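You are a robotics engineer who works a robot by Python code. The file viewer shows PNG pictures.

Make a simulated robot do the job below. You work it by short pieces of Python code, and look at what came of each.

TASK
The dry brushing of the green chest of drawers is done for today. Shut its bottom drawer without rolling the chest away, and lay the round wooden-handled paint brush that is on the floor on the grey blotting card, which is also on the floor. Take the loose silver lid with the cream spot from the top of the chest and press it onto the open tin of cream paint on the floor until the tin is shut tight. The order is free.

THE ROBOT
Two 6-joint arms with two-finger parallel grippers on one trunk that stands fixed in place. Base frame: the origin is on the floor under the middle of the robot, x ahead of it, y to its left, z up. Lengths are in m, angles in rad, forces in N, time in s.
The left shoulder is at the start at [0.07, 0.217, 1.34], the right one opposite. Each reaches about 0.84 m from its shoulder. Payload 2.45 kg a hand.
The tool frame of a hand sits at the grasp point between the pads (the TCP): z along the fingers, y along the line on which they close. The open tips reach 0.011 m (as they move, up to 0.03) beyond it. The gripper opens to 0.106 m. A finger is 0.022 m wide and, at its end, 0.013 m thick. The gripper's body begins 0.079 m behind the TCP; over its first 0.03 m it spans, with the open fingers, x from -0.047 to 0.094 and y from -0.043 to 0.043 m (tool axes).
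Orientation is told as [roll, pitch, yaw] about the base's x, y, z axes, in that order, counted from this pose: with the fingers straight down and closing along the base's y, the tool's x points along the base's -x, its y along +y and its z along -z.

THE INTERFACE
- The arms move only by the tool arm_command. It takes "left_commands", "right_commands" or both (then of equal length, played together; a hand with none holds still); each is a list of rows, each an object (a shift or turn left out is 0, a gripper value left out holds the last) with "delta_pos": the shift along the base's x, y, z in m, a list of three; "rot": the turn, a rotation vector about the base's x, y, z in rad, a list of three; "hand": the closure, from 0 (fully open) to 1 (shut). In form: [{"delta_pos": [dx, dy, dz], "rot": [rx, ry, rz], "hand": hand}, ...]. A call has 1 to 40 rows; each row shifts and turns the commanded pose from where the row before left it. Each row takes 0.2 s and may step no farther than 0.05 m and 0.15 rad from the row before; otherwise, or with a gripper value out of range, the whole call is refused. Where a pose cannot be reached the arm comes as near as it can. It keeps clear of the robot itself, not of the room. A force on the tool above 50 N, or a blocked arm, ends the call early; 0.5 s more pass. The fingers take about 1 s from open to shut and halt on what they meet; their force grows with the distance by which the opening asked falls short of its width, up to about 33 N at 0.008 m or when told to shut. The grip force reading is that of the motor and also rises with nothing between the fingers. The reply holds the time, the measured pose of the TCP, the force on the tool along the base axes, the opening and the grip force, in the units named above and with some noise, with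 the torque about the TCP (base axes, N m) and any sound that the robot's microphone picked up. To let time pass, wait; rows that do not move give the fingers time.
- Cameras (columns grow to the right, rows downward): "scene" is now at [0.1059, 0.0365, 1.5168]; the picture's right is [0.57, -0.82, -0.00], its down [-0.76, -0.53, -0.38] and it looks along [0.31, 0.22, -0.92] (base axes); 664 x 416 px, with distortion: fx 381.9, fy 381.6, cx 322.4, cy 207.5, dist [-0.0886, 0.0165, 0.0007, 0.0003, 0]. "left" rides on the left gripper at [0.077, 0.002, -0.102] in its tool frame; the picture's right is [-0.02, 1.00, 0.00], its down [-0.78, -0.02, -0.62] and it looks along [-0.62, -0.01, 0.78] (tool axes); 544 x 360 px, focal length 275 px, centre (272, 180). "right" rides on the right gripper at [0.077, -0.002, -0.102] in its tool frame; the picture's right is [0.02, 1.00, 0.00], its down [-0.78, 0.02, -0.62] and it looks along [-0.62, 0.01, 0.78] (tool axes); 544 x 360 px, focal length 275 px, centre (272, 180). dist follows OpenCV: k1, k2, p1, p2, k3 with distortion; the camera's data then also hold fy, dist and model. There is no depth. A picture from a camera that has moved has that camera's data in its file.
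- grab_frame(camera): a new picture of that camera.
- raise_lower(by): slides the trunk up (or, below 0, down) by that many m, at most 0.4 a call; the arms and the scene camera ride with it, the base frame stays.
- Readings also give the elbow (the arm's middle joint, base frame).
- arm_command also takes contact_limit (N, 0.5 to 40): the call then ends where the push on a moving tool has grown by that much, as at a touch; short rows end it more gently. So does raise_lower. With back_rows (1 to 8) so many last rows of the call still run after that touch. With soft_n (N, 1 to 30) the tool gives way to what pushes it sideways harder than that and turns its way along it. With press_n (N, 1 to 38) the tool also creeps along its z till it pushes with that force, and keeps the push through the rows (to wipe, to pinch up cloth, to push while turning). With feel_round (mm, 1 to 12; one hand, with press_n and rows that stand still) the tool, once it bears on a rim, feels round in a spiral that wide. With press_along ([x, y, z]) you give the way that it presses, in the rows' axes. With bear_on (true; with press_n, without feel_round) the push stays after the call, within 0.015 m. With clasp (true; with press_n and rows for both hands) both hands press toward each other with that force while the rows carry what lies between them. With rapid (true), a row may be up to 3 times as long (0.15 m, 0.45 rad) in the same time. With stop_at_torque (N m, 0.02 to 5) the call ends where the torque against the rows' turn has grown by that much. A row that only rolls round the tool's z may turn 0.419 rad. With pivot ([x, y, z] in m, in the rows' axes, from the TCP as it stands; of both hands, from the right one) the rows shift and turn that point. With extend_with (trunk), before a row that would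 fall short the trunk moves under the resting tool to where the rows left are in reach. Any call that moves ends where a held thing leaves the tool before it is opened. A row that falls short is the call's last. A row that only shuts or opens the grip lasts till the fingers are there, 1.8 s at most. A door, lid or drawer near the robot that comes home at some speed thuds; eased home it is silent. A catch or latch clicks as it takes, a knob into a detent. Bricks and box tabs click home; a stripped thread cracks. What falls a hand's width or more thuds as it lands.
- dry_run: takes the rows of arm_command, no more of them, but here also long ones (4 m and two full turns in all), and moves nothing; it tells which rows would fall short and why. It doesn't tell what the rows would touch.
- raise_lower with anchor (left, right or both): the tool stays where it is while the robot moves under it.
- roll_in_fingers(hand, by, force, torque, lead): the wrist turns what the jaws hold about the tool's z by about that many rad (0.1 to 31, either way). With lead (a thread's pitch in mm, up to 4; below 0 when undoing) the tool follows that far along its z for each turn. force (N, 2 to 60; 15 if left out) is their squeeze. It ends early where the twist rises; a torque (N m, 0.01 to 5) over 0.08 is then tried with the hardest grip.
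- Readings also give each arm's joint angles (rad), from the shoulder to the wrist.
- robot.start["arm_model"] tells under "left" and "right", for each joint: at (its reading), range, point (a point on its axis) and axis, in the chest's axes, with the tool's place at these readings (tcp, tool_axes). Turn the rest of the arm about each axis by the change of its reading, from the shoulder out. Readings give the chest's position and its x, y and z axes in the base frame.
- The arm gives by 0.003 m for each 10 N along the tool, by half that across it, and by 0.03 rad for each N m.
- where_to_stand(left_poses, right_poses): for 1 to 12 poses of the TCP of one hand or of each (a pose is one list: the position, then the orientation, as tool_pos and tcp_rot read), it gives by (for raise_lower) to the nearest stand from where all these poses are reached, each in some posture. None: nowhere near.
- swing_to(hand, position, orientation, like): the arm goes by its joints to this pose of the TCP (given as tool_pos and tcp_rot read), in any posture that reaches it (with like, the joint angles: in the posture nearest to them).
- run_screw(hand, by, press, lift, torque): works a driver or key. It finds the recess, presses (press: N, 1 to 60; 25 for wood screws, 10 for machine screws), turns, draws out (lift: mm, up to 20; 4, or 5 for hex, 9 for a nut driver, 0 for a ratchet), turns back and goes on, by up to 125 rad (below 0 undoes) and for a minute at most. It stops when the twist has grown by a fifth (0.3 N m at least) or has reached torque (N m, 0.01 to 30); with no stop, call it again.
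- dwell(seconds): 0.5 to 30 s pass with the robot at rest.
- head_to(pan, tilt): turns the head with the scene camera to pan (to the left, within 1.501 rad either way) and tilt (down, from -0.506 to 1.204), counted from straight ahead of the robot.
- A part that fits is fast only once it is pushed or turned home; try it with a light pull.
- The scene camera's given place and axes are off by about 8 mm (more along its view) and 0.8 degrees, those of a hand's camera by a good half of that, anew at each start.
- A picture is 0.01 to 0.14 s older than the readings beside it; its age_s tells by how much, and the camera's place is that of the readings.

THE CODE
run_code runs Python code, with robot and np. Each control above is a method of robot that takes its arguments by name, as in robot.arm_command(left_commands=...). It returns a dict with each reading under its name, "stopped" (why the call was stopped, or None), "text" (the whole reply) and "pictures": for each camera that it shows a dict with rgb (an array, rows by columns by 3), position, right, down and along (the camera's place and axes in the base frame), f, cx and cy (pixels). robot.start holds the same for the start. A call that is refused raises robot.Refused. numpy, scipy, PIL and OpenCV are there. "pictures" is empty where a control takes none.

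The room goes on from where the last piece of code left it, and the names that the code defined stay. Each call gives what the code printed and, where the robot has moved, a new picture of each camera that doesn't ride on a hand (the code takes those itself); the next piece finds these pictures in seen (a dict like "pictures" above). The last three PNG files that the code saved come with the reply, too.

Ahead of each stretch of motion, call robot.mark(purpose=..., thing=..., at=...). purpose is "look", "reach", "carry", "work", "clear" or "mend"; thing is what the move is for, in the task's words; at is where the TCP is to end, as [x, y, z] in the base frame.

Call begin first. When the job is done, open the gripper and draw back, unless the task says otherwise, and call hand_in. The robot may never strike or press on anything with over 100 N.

Request:
begin()

```text
The code runs in /workdir/runs/start0.
time_s: 0.0
left_tool_pos: [0.5337, 0.3053, 0.9901]
left_tcp_rot: [0.0, 0.002, 0.0]
left_wrist_force: [-0.3, -0.5, -0.3]
left_torque: [0.0, 0.02, 0.0]
left_grip_width: 0.1059
left_grip_force: 0.2
left_joint angles: [0.469, 0.262, 0.0, 1.543, 0.258, -2.012, -0.009]
left_elbow: [0.2305, 0.2932, 1.097]
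right_tool_pos: [0.5942, -0.1105, 0.9604]
right_tcp_rot: [-0.001, 0.003, -0.001]
right_wrist_force: [0.6, 0.0, -0.3]
right_torque: [0.0, 0.0, 0.02]
right_grip_width: 0.1058
right_grip_force: 0.1
right_joint angles: [0.665, -0.227, 0.0, 1.14, -0.183, -1.812, 0.098]
right_elbow: [0.2743, -0.1498, 1.1276]
trunk travel left (down, up): [-0.812, 0.128]
chest position: [0.004, 0.0012, 1.3396]
chest axes: [[1.0, 0.0004, -0.0035], [-0.0004, 1.0, -0.0008], [0.0035, 0.0008, 1.0]]
head pan, tilt: [0.609, 1.176]
at 0 s; pictures: scene
```

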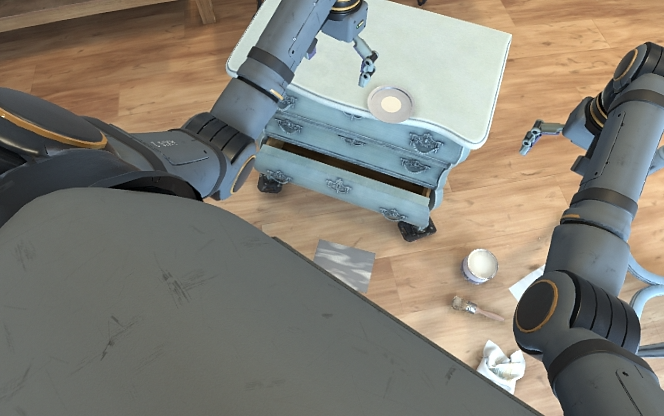

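```python
from PIL import Image
import cv2, json
print(robot.start.keys())
print(robot.start['arm_model'])
p=robot.start['pictures']['scene']
print({k:v for k,v in p.items() if k!='rgb'})
def save(p,name,s=2,box=None):
    im=Image.fromarray(p['rgb'])
    if box: im=im.crop(box)
    im.resize((int(im.width*s),int(im.height*s)),Image.BICUBIC).save(name)
save(p,'s0.png',2.5)
L0=robot.grab_frame(camera='left'); R0=robot.grab_frame(camera='right')
print(L0['text'])
save(L0['pictures']['left'],'l0.png');save(R0['pictures']['right'],'r0.png')
```

```text
dict_keys(['stopped', 'text', 'time_s', 'left_tool_pos', 'left_tcp_rot', 'left_wrist_force', 'left_torque', 'left_grip_width', 'left_grip_force', 'left_joint angles', 'left_elbow', 'right_tool_pos', 'right_tcp_rot', 'right_wrist_force', 'right_torque', 'right_grip_width', 'right_grip_force', 'right_joint angles', 'right_elbow', 'trunk travel left (down, up)', 'chest position', 'chest axes', 'head pan, tilt', 'pictures', 'arm_model'])
{'left': {'at': [0.47037, 0.2618, 0.0, 1.54287, 0.25813, -2.01184, -0.00785], 'range': [[-1.15192, 2.96706], [-0.40143, 2.56563], [0.0, 0.0], [0.03491, 2.51327], [-2.86234, 2.86234], [-2.00713, 0.95993], [-3.00197, 3.00197]], 'point': [[0.0653, 0.1466, 0.0008], [0.0653, 0.2156, 0.0008], [0.1047, 0.2388, -0.0759], [0.2228, 0.2928, -0.2414], [0.3281, 0.3012, -0.2226], [0.5258, 0.3027, -0.1279], [0.5262, 0.3028, -0.1829]], 'axis': [[0.0, -1.0, -0.0008], [0.8898, -0.0004, 0.4563], [0.0, 0.0, 0.0], [0.1181, -0.9658, -0.231], [-0.9018, -0.0069, -0.4321], [0.008, -1.0, -0.0008], [-0.0058, -0.0009, 1.0]], 'slides': [False, False, False, False, False, False, False], 'tcp': [0.5271, 0.3029, -0.3449], 'tool_axes': [[-1.0, -0.0001, -0.0058], [-0.0001, 1.0, 0.0009], [0.0058, 0.0009, -1.0]]}, 'right': {'at': [0.66514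, -0.22777, 0.0, 1.13953, -0.18413, -1.81113, 0.09721], 'range': [[-1.15192, 2.96706], [-0.40143, 2.56563], [0.0, 0.0], [0.03491, 2.51327], [-2.86234, 2.86234], [-2.00713, 0.95993], [-3.00197, 3.00197]], 'point': [[0.0653, -0.1487, 0.0006], [0.0653, -0.2177, 0.0005], [0.1192, -0.1975, -0.0677], [0.2683, -0.1504, -0.2086], [0.3744, -0.1346, -0.2116], [0.586, -0.1139, -0.1582], [0.5863, -0.1139, -0.2132]], 'axis': [[0.0, -1.0, -0.0008], [-0.7846, 0.0005, -0.62], [0.0, 0.0, 0.0], [0.1399, -0.9741, -0.1779], [0.9653, 0.0942, 0.2438], [0.0972, -0.9953, -0.0003], [0.0058, 0.0009, -1.0]], 'slides': [False, False, False, False, False, False, False], 'tcp': [0.5873, -0.1137, -0.3752], 'tool_axes': [[-1.0, -0.0001, -0.0058], [-0.0001, 1.0, 0.0009], [0.0058, 0.0009, -1.0]]}}
{'position': array([0.1059, 0.0365, 1.5168]), 'right': array([ 0.573 , -0.8195, -0.0014]), 'down': array([-0.7579, -0.5293, -0.3814]), 'along': array([ 0.3119,  0.2196, -0.9244]), 'f': 381.9, 'cx': 322.4, 'cy': 207.5, 'fy': 381.6, 'dist': array([-0.0886,  0.0165,  0.0007,  0.0003,  0.    ]), 'model': 'radial', 'age_s': 0.017}
taken
at 0 s; pictures: s0.png, l0.png, r0.png
```

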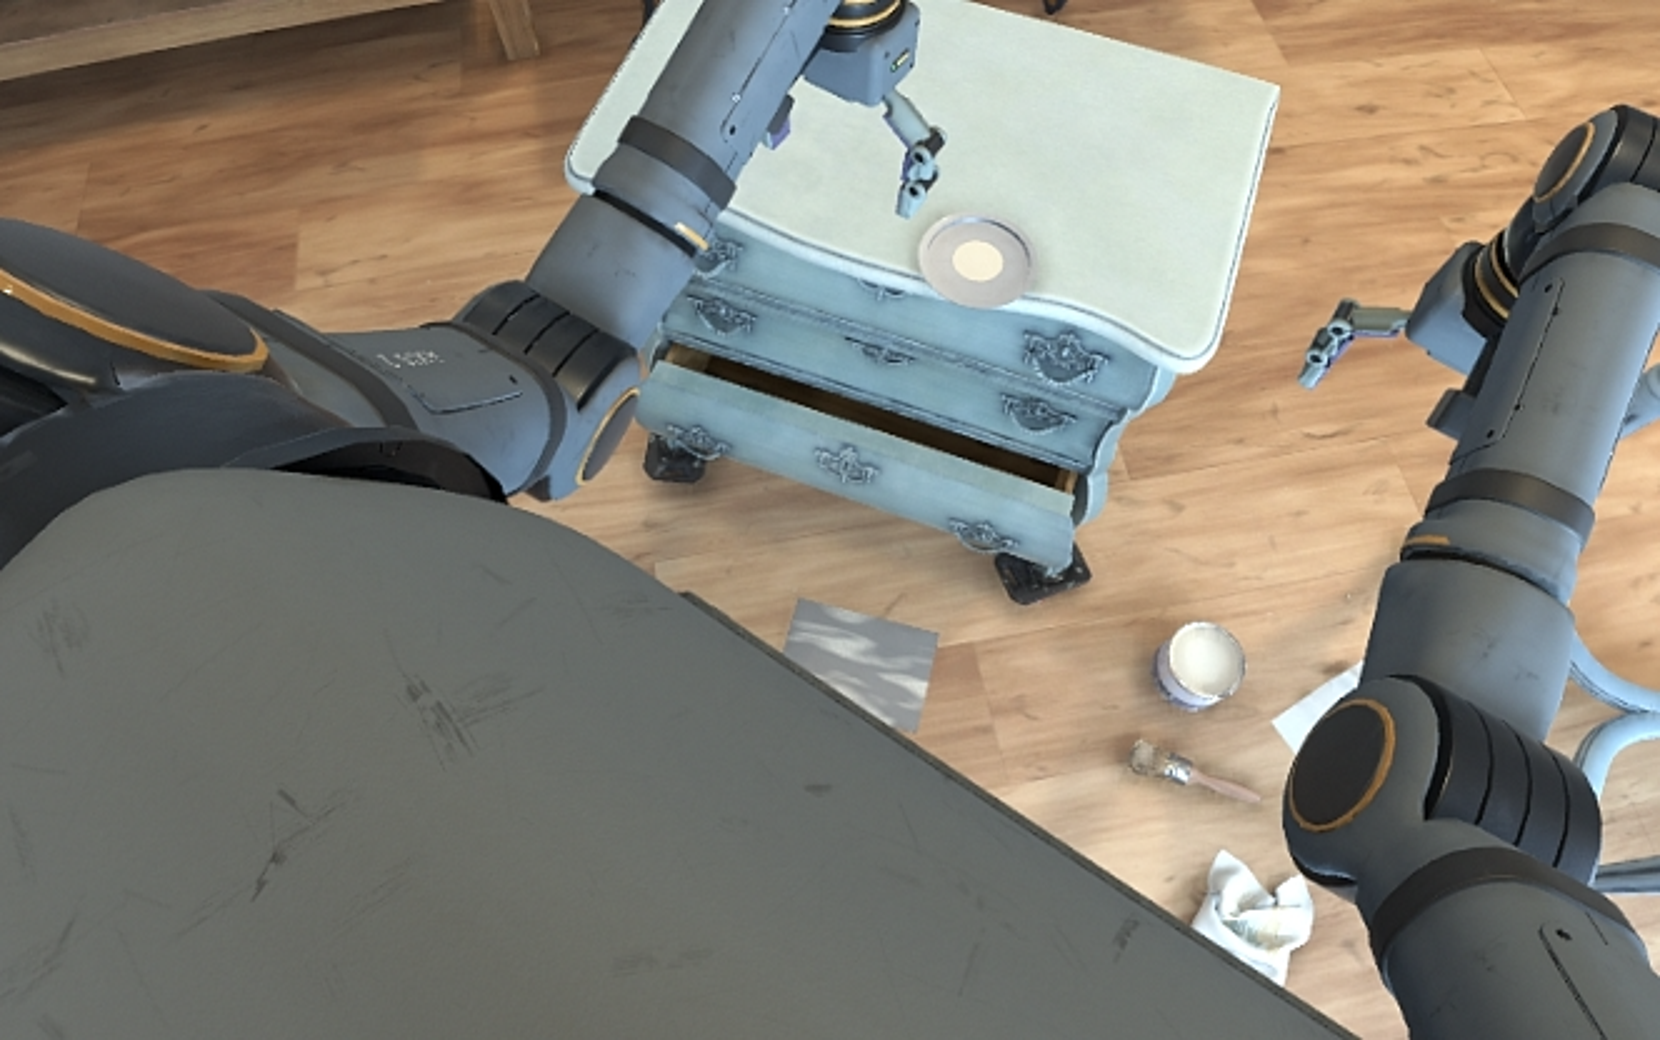

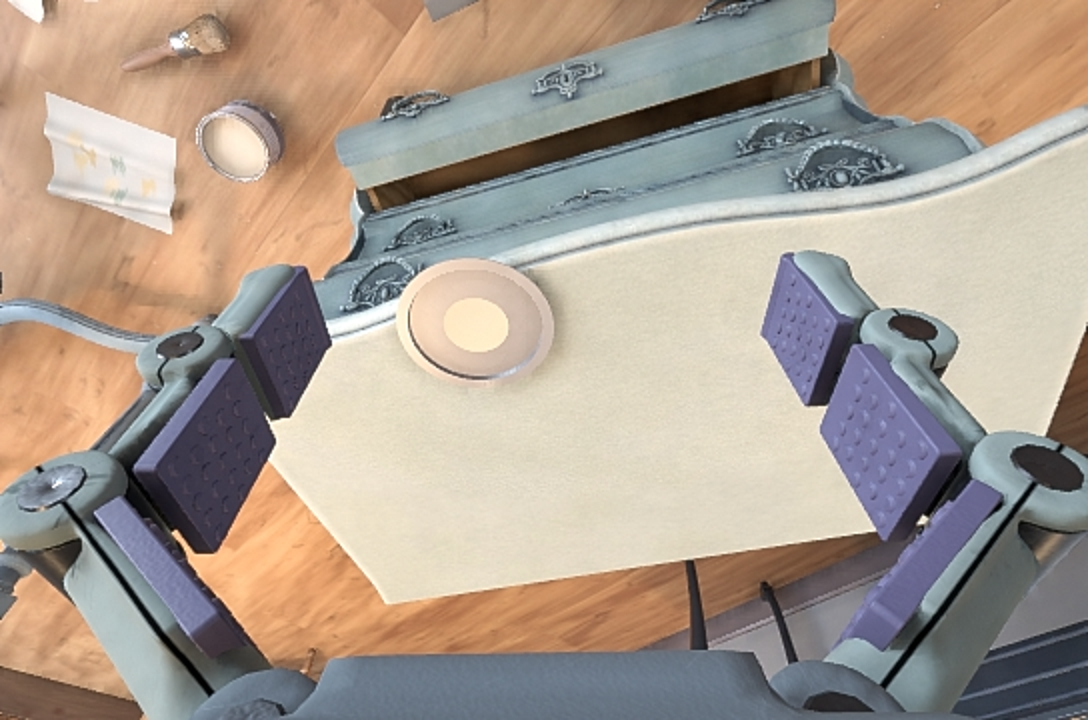

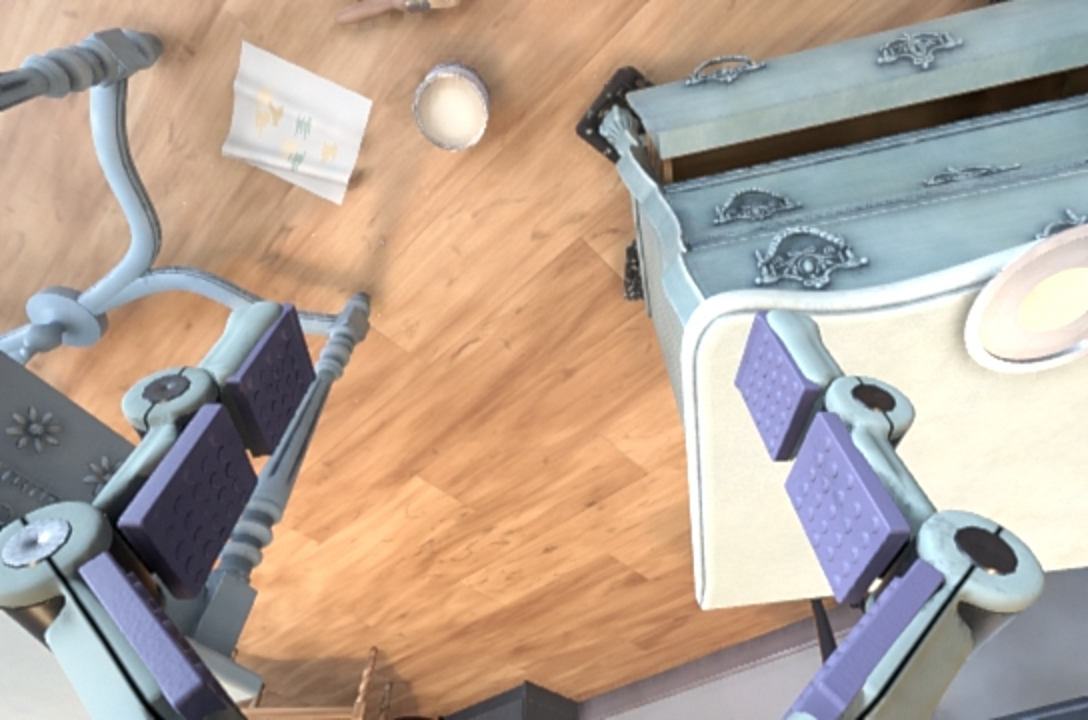

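```python
S0=robot.start['pictures']['scene']; l0=L0['pictures']['left']; r0=R0['pictures']['right']
for q in (l0,r0): print({k:v for k,v in q.items() if k!='rgb'})
def ray(p,u,v):
    fy=p.get('fy',p['f'])
    if p.get('dist') is not None:
        K=np.array([[p['f'],0,p['cx']],[0,fy,p['cy']],[0,0,1]])
        x,y=cv2.undistortPoints(np.array([[[u,v]]],float),K,np.array(p['dist'],float))[0,0]
    else: x,y=(u-p['cx'])/p['f'],(v-p['cy'])/fy
    d=np.array(p['right'])*x+np.array(p['down'])*y+np.array(p['along'])
    return np.array(p['position']),d/np.linalg.norm(d)
def onz(p,u,v,z=0):
    o,d=ray(p,u,v); return o+d*(z-o[2])/d[2]
def proj(p,X):
    X=np.atleast_2d(X)-np.array(p['position'])
    c=np.stack([X@np.array(p['right']),X@np.array(p['down']),X@np.array(p['along'])],1)
    fy=p.get('fy',p['f'])
    K=np.array([[p['f'],0,p['cx']],[0,fy,p['cy']],[0,0,1]])
    d=np.array(p['dist'],float) if p.get('dist') is not None else np.zeros(5)
    return cv2.projectPoints(c.astype(float),np.zeros(3),np.zeros(3),K,d)[0][:,0]
def tri(*obs):
    A=np.zeros((3,3));b=np.zeros(3);rs=[ray(*o) for o in obs]
    for o,d in rs:
        M=np.eye(3)-np.outer(d,d);A+=M;b+=M@o
    X=np.linalg.solve(A,b)
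    return X,[round(float(np.linalg.norm(np.cross(X-o,d))),4) for o,d in rs]
from PIL import ImageDraw
def crop(p,name,box,s=8,pts=None,step=10,curves=None):
    im=Image.fromarray(p['rgb']).crop(box); im=im.resize((im.width*s,im.height*s),Image.BICUBIC)
    d=ImageDraw.Draw(im)
    T=lambda u,v:((u-box[0]+.5)*s,(v-box[1]+.5)*s)
    for u in range((box[0]//step+1)*step,box[2],step):
        x,_=T(u,0); d.line([x,0,x,8],fill='red'); d.text((x+2,8),str(u),fill='red')
    for v in range((box[1]//step+1)*step,box[3],step):
        _,y=T(0,v); d.line([0,y,8,y],fill='red'); d.text((10,y-5),str(v),fill='red')
    if pts is not None:
        for u,v in pts:
            x,y=T(u,v); d.ellipse([x-1.5,y-1.5,x+1.5,y+1.5],fill='red')
    if curves is not None:
        for c,col in zip(curves,['red','blue','green','magenta','cyan','black']*3):
            d.line([T(u,v) for u,v in c],fill=col)
    im.save(name)
np.set_printoptions(precision=4,suppress=True)
crop(S0,'a.png',(350,70,440,140),12)
crop(l0,'b.png',(185,115,295,205),10)
crop(r0,'c.png',(460,100,544,200),10)
```

```text
{'position': array([0.4576, 0.3053, 1.0912]), 'right': array([ 1.980e-02,  9.998e-01, -1.000e-04]), 'down': array([ 0.7835, -0.0154,  0.6212]), 'along': array([ 0.6211, -0.0124, -0.7836]), 'f': 275.1, 'cx': 272.0, 'cy': 180.0, 'age_s': 0.021}
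{'position': array([ 0.5168, -0.115 ,  1.062 ]), 'right': array([-2.110e-02,  9.998e-01,  6.000e-04]), 'down': array([0.7842, 0.0163, 0.6202]), 'along': array([ 0.6201,  0.0136, -0.7844]), 'f': 275.1, 'cx': 272.0, 'cy': 180.0, 'age_s': 0.017}
at 0 s; pictures: a.png, b.png, c.png
```

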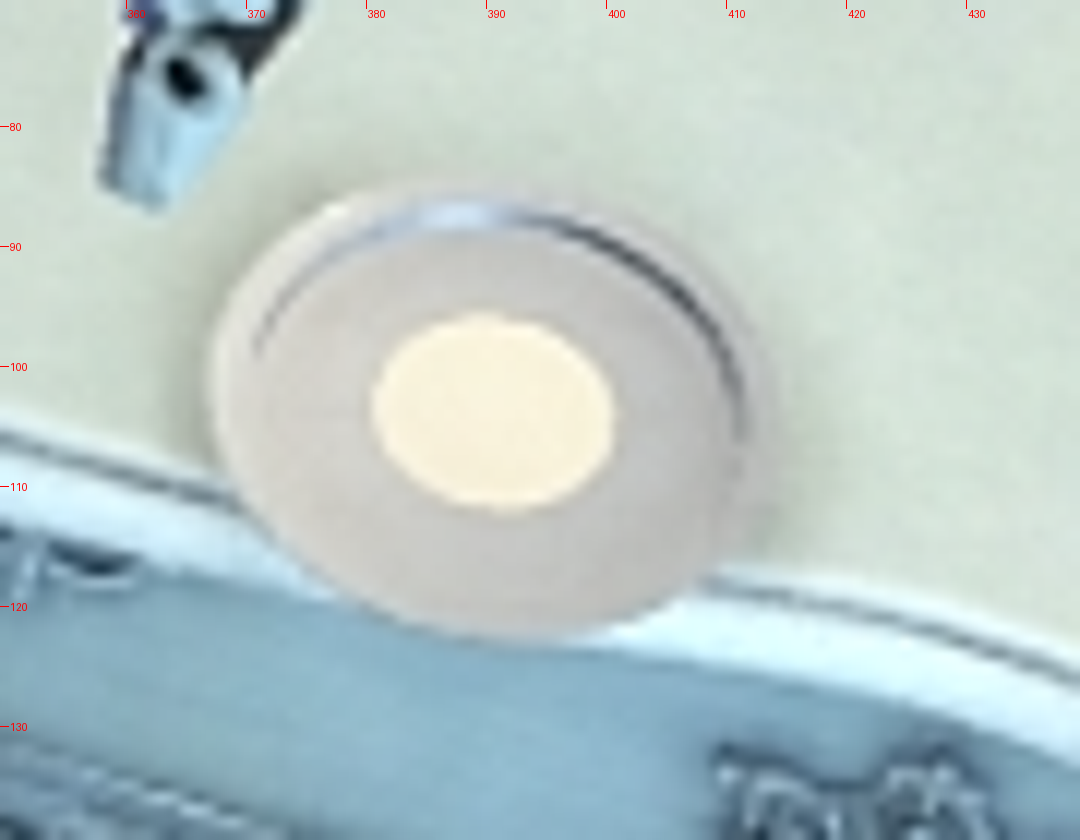

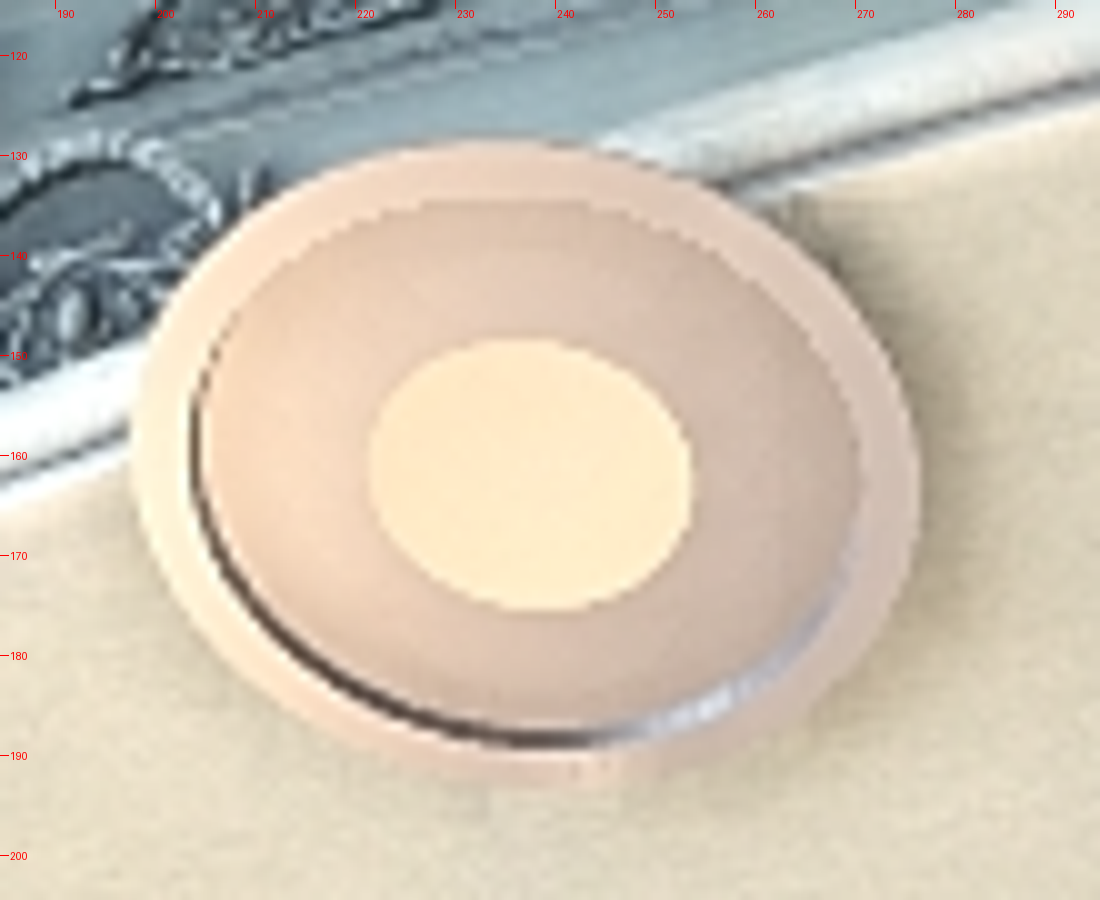

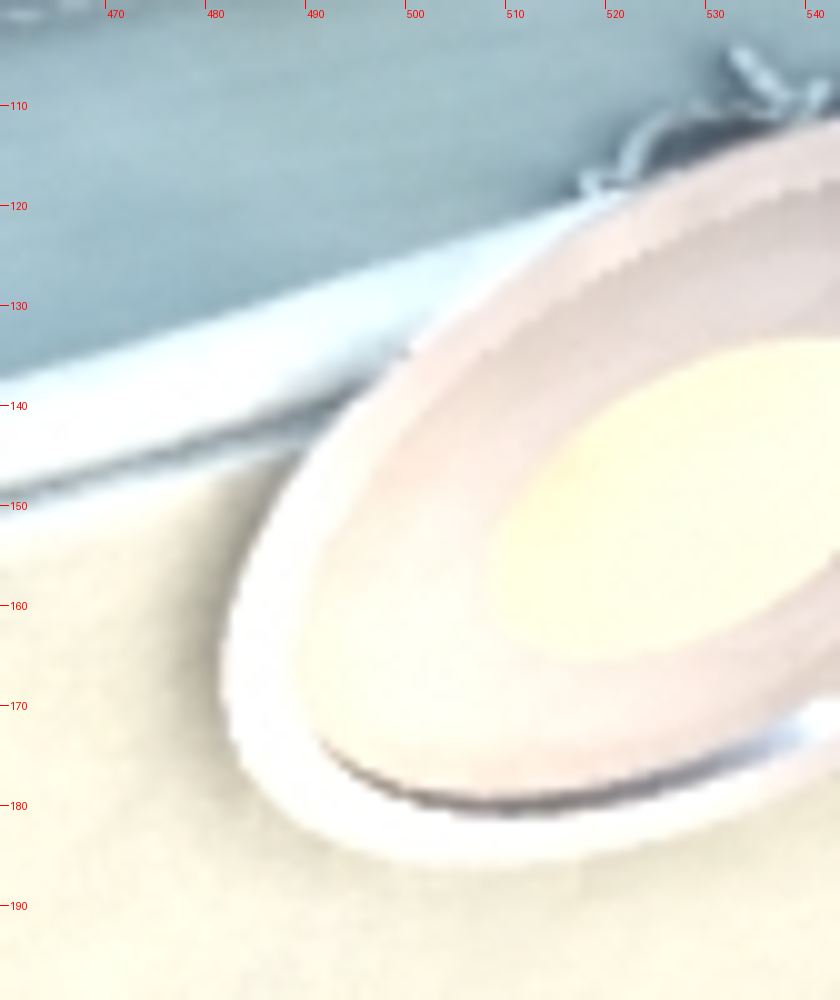

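```python
X,e=tri((S0,390.5,103.8),(l0,237.5,162),(r0,529.5,149.7));print('spot',X,e)
print(tri((l0,237.5,162),(r0,529.5,149.7)),tri((S0,390.5,103.8),(l0,237.5,162)))
def fitcircle(P):
    P=np.array(P)[:,:2];A=np.c_[2*P,np.ones(len(P))];s=np.linalg.lstsq(A,(P**2).sum(1),rcond=None)[0]
    r=np.sqrt(s[2]+s[:2]@s[:2]);return s[:2],r,np.std(np.linalg.norm(P-s[:2],axis=1))
z=X[2]+.003
print(fitcircle([onz(l0,*q,z) for q in [(197.3,158),(234,128.3),(276.6,163),(240,193.5),(205,137.5),(266,140.5)]]))
print(fitcircle([onz(l0,*q,z) for q in [(203.3,158),(235,134.3),(270.5,163),(239,189.5)]]))
print(fitcircle([onz(S0,*q,z) for q in [(367,101),(392,123),(414.5,105),(388,84)]]))
print('corner back right',tri((S0,511.5,35),(l0,193.5,301.5),(r0,351,304.5)))
print('tin',tri((S0,482.5,264),(l0,116,72.5),(r0,225.5,56)))
crop(S0,'a.png',(440,235,530,335),10)
crop(l0,'b.png',(50,0,160,100),10)
crop(r0,'c.png',(160,0,270,90),10)
```

```text
spot [0.7073 0.2457 0.7327] [0.0045, 0.0025, 0.007]
(array([0.7088, 0.2459, 0.7346]), [0.0047, 0.0047]) (array([0.7059, 0.2454, 0.7288]), [0.001, 0.001])
(array([0.7053, 0.2451]), np.float64(0.062371836886866636), np.float64(0.0006758657384512918))
(array([0.7061, 0.2453]), np.float64(0.05274958564327025), np.float64(2.7848942373734306e-05))
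(array([0.7021, 0.2444]), np.float64(0.06047403019654506), np.float64(0.00042094709544718967))
corner back right (array([1.1381, 0.0865, 0.73  ]), [0.0089, 0.0032, 0.0085])
tin (array([ 0.7671, -0.2728,  0.0544]), [0.0038, 0.0029, 0.0066])
at 0 s; pictures: a.png, b.png, c.png
```

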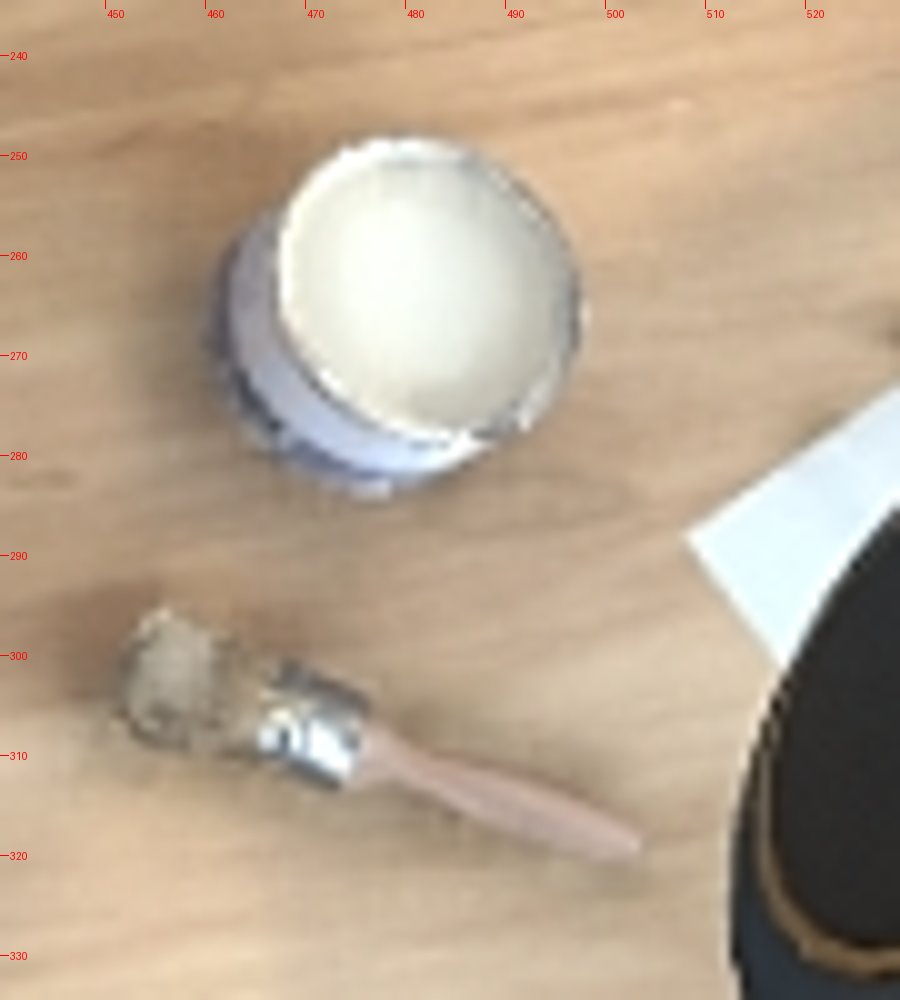

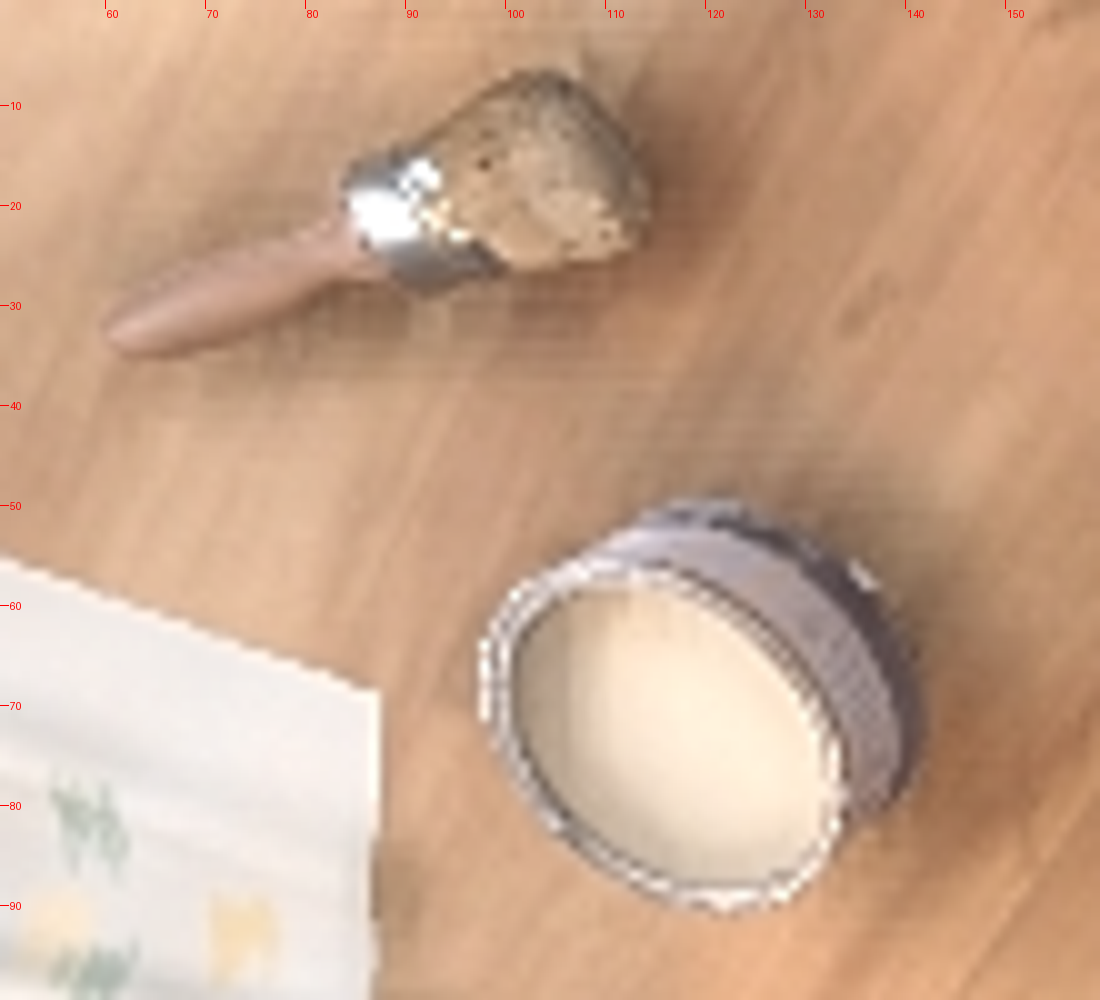

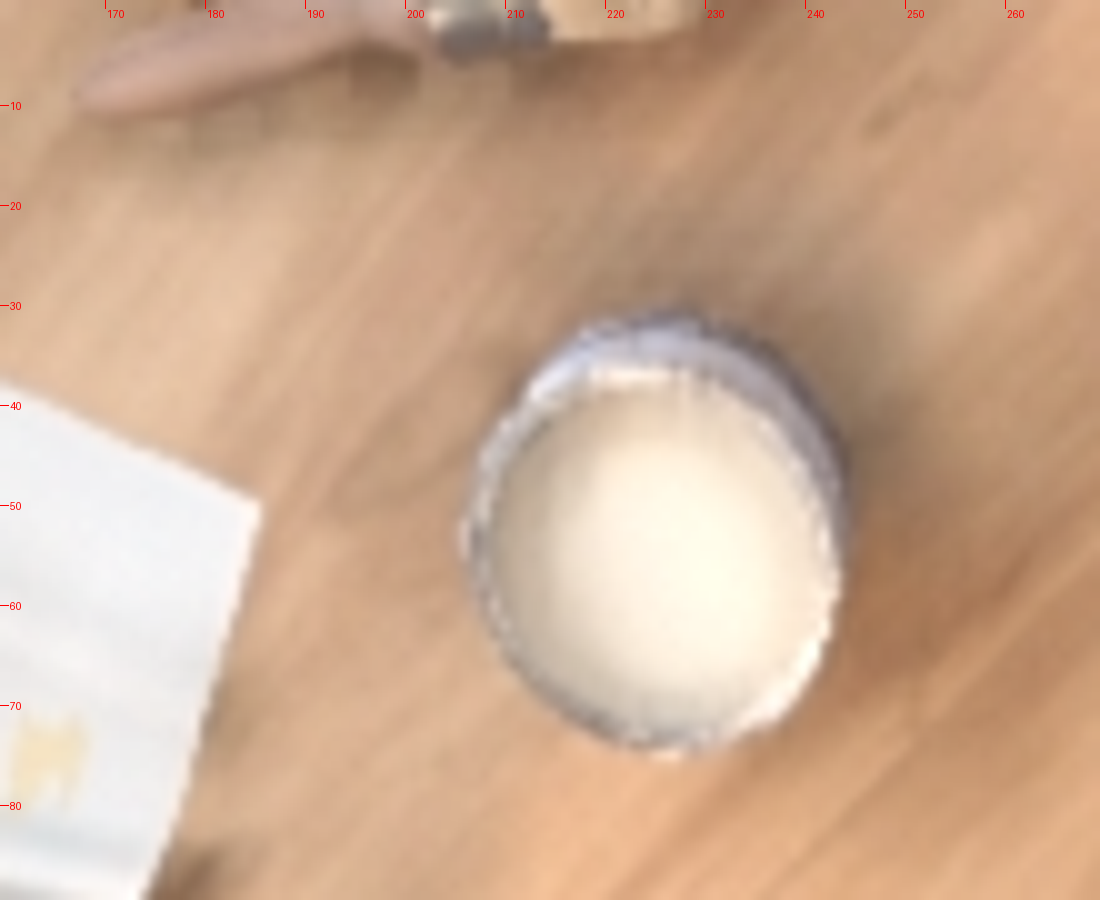

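```python
for n,q in dict(card1=(319.5,239),card2=(375.5,253),card3=(366.5,293),paper=(508,288),rag=(500,365),rag2=(489,340),caster=(418,230),caster2=(270,185)).items(): print(n,onz(S0,*q,0))
print('paper corner',tri((S0,508,288.3),(l0,87.5,68.8),(r0,185.6,50)), onz(l0,87.5,68.8),onz(r0,185.6,50))
print('brush tip',tri((S0,503.5,319),(l0,60,33.3),(r0,167,9.2)))
print('ferrule',tri((S0,471,307),(l0,91,21.5)), onz(S0,471,307,.025))
print('bristle end',onz(S0,452,301,.03),onz(l0,111,13,.03))
print('drawer top right',tri((S0,429,197.5),(l0,178,95),(r0,331,79.5)))
print('drawer top left',tri((S0,263.5,145),(l0,414,27.5)))
def ortho(p,z,xr,yr,res=.002):
    xs=np.arange(xr[1],xr[0],-res);ys=np.arange(yr[1],yr[0],-res)
    XX,YY=np.meshgrid(xs,ys,indexing='ij');P=np.c_[XX.ravel(),YY.ravel(),np.full(XX.size,z)]
    uv=proj(p,P).reshape(*XX.shape,2).astype(np.float32)
    im=cv2.remap(p['rgb'],uv[...,0],uv[...,1],cv2.INTER_CUBIC)
    return im
def grid(im,xr,yr,res,st):
    im=Image.fromarray(im);d=ImageDraw.Draw(im)
    for x in np.arange(np.ceil(xr[0]/st)*st,xr[1],st):
        d.text((2,(xr[1]-x)/res),'%.2f'%x,fill='red')
        for y in np.arange(np.ceil(yr[0]/st)*st,yr[1],st):
            u,v=(yr[1]-y)/res,(xr[1]-x)/res; d.line([u-3,v,u+3,v],fill='red');d.line([u,v-3,u,v+3],fill='red'); d.text((u,2),'%.2f'%y,fill='red')
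    return im
grid(ortho(S0,0,(0,1.3),(-.9,.9)),(0,1.3),(-.9,.9),.002,.1).save('a.png')
grid(ortho(l0,.728,(.5,1.2),(-.1,.7),.001),(.5,1.2),(-.1,.7),.001,.05).save('b.png')
for pit in [0,-.3,-.5,-.7,-.9,-1.1,-1.3,-1.57]:
    print(pit,[robot.where_to_stand(right_poses=[[x,-.273,.07,0,pit,0]])['text'][:60] for x in (.6,.70,.767,.82)])
```

```text
card1 [0.4946 0.3255 0.    ]
card2 [0.5768 0.1023 0.    ]
card3 [0.4177 0.0444 0.    ]
paper [ 0.7586 -0.4193  0.    ]
rag [ 0.4742 -0.5214  0.    ]
rag2 [ 0.5326 -0.4442  0.    ]
caster [0.7643 0.0076 0.    ]
caster2 [0.5734 0.6481 0.    ]
paper corner (array([ 0.7751, -0.4303, -0.0357]), [0.0022, 0.0013, 0.003]) [ 0.7646 -0.4084  0.    ] [ 0.7692 -0.4186  0.    ]
brush tip (array([ 0.6452, -0.4645, -0.0189]), [0.0022, 0.0014, 0.0022])
ferrule (array([ 0.607 , -0.3281, -0.003 ]), [0.0009, 0.0009]) [ 0.597  -0.3209  0.025 ]
bristle end [ 0.5737 -0.2467  0.03  ] [ 0.58   -0.2325  0.03  ]
drawer top right (array([0.7434, 0.0403, 0.3453]), [0.0054, 0.0024, 0.0066])
drawer top left (array([0.5965, 0.6564, 0.3012]), [0.0071, 0.0071])
0 ['by: -0.8', 'by: None', 'by: None', 'by: None']
-0.3 ['by: None', 'by: None', 'by: None', 'by: None']
-0.5 ['by: -0.8', 'by: None', 'by: None', 'by: None']
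-0.7 ['by: -0.8', 'by: None', 'by: None', 'by: None']
-0.9 ['by: -0.8', 'by: None', 'by: None', 'by: None']
-1.1 ['by: -0.8', 'by: None', 'by: None', 'by: None']
-1.3 ['by: None', 'by: None', 'by: None', 'by: None']
-1.57 ['by: None', 'by: None', 'by: None', 'by: None']
at 0 s; pictures: scene, a.png, b.png
```

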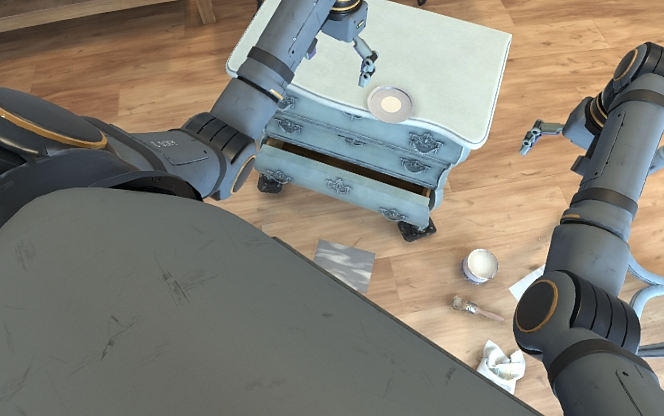

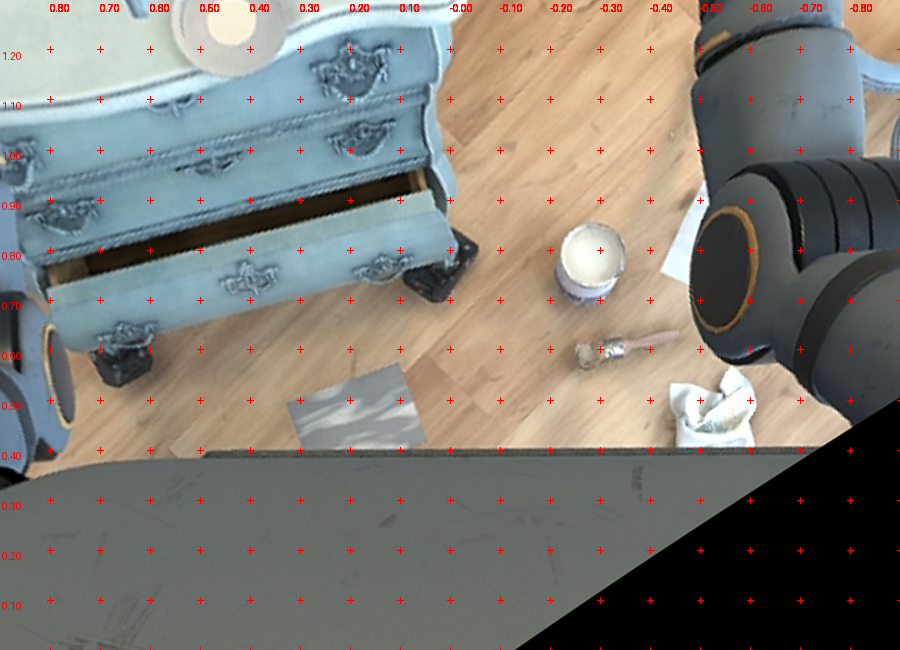

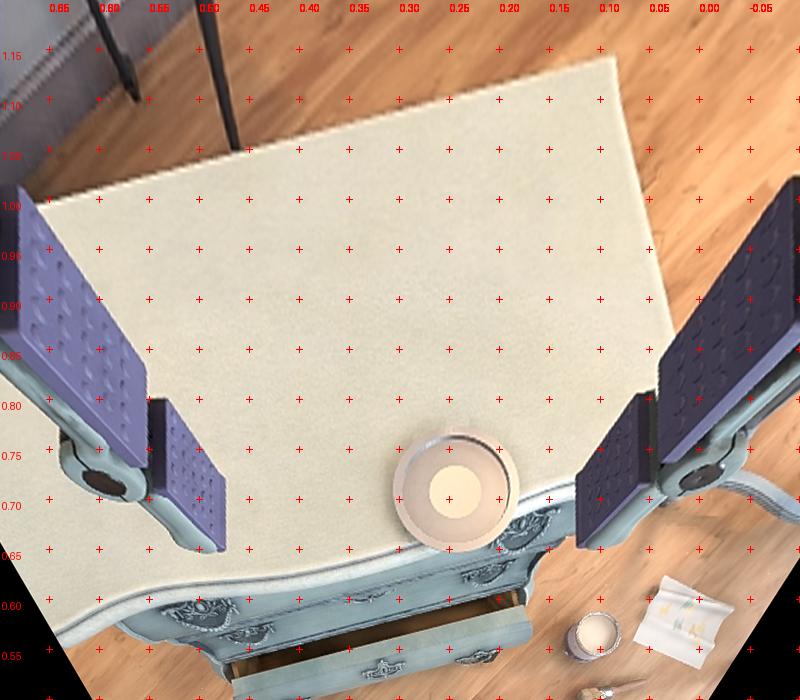

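```python
from scipy.spatial.transform import Rotation as Rot
from scipy.optimize import least_squares
AM=robot.start['arm_model']
B0=np.diag([-1.,1,-1])
def rpy2R(r): return Rot.from_euler('xyz',r).as_matrix()@B0
def R2rpy(R): return Rot.from_matrix(R@B0).as_euler('xyz')
def rv(v): return cv2.Rodrigues(np.array(v,float))[0]
def lg(R): return Rot.from_matrix(R).as_rotvec()
CP0=np.array(robot.start['chest position']);CA0=np.array(robot.start['chest axes']).T
def fk(h,q,cz=None,cp=None,ca=None,allp=False):
    m=AM[h];R=np.eye(3);t=np.zeros(3);pts=[]
    if cp is None:
        cp=CP0.copy()
        if cz is not None: cp[2]=cz
    if ca is None: ca=CA0
    for i in range(7):
        p=np.array(m['point'][i]);pts.append(cp+ca@(R@p+t))
        if i==2: continue
        a=np.array(m['axis'][i]);a/=np.linalg.norm(a)
        Ri=rv(a*(q[i]-m['at'][i]));t=R@(p-Ri@p)+t;R=R@Ri
    P=cp+ca@(R@np.array(m['tcp'])+t);Rt=ca@R@np.array(m['tool_axes']).T
    return (P,Rt,np.array(pts)) if allp else (P,Rt)
for h in('left','right'):
    P,R,pts=fk(h,robot.start[h+'_joint angles'],allp=True);print(P,robot.start[h+'_tool_pos'],R2rpy(R),pts[3],robot.start[h+'_elbow'])
IDX=[0,1,3,4,5,6]
def ik(h,P,R,cz,q0,w=.2):
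    rg=np.array(AM[h]['range'])[IDX]
    def f(x):
        q=np.zeros(7);q[IDX]=x;p,r=fk(h,q,cz);return np.r_[p-P,w*lg(r@R.T)]
    s=least_squares(f,np.clip(np.array(q0)[IDX],rg[:,0]+1e-4,rg[:,1]-1e-4),bounds=(rg[:,0],rg[:,1]),max_nfev=60)
    q=np.zeros(7);q[IDX]=s.x;return q,np.linalg.norm(s.fun)
def ikall(h,P,R,cz,n=12):
    rg=np.array(AM[h]['range']);out=[];rs=np.random.RandomState(0)
    for i in range(n):
        q0=rs.uniform(rg[:,0],rg[:,1]);q0[0]=rs.uniform(-.3,1.5);q0[1]=rs.uniform(-.3,.6)
        q,e=ik(h,P,R,cz,q0)
        if e<1e-3 and not any(np.abs(q-o).max()<.05 for o in out): out.append(q)
    return out
for e in [0.035,.1,.2,.3,.4,.5,.6]:
    P,R,pts=fk('right',[0,0,0,e,0,0,0],allp=True);print(e,np.linalg.norm(pts[5]-pts[1]),pts[1],pts[3],pts[5],P)
r=robot.dry_run(right_commands=[dict(delta_pos=[.16,-.155,-.07],rot=[0,-1.0,0])]);print(r['text'])
```

```text
[0.5293 0.3042 0.992 ] [0.5337, 0.3053, 0.9901] [ 0.0004 -0.0009 -0.0005] [0.2255 0.294  1.097 ] [0.2305, 0.2932, 1.097]
[ 0.5899 -0.1128  0.9624] [0.5942, -0.1105, 0.9604] [ 0.0006 -0.0016 -0.0006] [ 0.2716 -0.1495  1.1301] [0.2743, -0.1498, 1.1276]
0.035 0.6209596288289138 [ 0.0694 -0.2165  1.3401] [ 0.099  -0.2165  1.0424] [ 0.0807 -0.2165  0.7192] [ 0.0884 -0.2165  0.5023]
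0.1 0.6222027795833125 [ 0.0694 -0.2165  1.3401] [ 0.099  -0.2165  1.0424] [ 0.1018 -0.2165  0.7187] [ 0.1235 -0.2165  0.5028]
0.2 0.6228339082046044 [ 0.0694 -0.2165  1.3401] [ 0.099  -0.2165  1.0424] [ 0.1341 -0.2165  0.7206] [ 0.1772 -0.2165  0.5079]
0.3 0.6219107131058708 [ 0.0694 -0.2165  1.3401] [ 0.099  -0.2165  1.0424] [ 0.166  -0.2165  0.7257] [ 0.2302 -0.2164  0.5184]
0.4 0.6194355128706988 [ 0.0694 -0.2165  1.3401] [ 0.099  -0.2165  1.0424] [ 0.1973 -0.2165  0.734 ] [ 0.2819 -0.2164  0.5341]
0.5 0.615414523921927 [ 0.0694 -0.2165  1.3401] [ 0.099  -0.2165  1.0424] [ 0.2276 -0.2164  0.7453] [ 0.3317 -0.2164  0.5549]
0.6 0.6098578458053501 [ 0.0694 -0.2165  1.3401] [ 0.099  -0.2165  1.0424] [ 0.2566 -0.2164  0.7597] [ 0.3792 -0.2164  0.5806]
every row is in reach
at 0 s; pictures: scene
```

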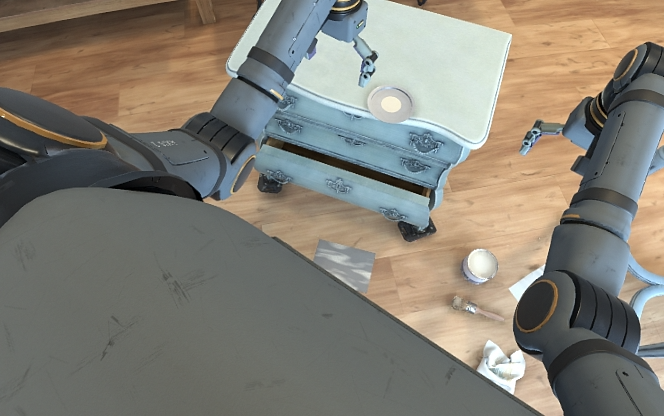

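```python
def avg(cam,n=6):
    ps=[robot.grab_frame(camera=cam)['pictures'][cam] for _ in range(n)]
    p=dict(ps[-1]);p['rgb']=np.mean([q['rgb'].astype(float) for q in ps],0).round().astype(np.uint8)
    for k in('position','right','down','along'): p[k]=np.mean([q[k] for q in ps],0)
    return p
S0=avg('scene');l0=avg('left');r0=avg('right')
for q in (S0,l0,r0): print({k:v for k,v in q.items() if k!='rgb'})
xr,yr=(.4,1.6),(-.9,.3)
ims=[np.array(grid(ortho(p,0,xr,yr),xr,yr,.002,.1)) for p in (S0,l0,r0)]
Image.fromarray(np.hstack(ims)).save('a.png')
crop(S0,'b.png',(220,60,500,250),6,step=20)
crop(l0,'c.png',(150,0,500,180),5,step=20)
```

```text
{'position': array([0.1059, 0.0365, 1.5168]), 'right': array([ 0.573 , -0.8195, -0.0014]), 'down': array([-0.7579, -0.5293, -0.3814]), 'along': array([ 0.3119,  0.2196, -0.9244]), 'f': 381.9, 'cx': 322.4, 'cy': 207.5, 'fy': 381.6, 'dist': array([-0.0886,  0.0165,  0.0007,  0.0003,  0.    ]), 'model': 'radial', 'age_s': 0.017}
{'position': array([0.4576, 0.3053, 1.0912]), 'right': array([ 0.0198,  0.9998, -0.0001]), 'down': array([ 0.7835, -0.0154,  0.6212]), 'along': array([ 0.6211, -0.0124, -0.7836]), 'f': 275.1, 'cx': 272.0, 'cy': 180.0, 'age_s': 0.021}
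{'position': array([ 0.5168, -0.115 ,  1.062 ]), 'right': array([-0.0211,  0.9998,  0.0006]), 'down': array([0.7842, 0.0163, 0.6202]), 'along': array([ 0.6201,  0.0136, -0.7844]), 'f': 275.1, 'cx': 272.0, 'cy': 180.0, 'age_s': 0.017}
at 0 s; pictures: a.png, b.png, c.png
```

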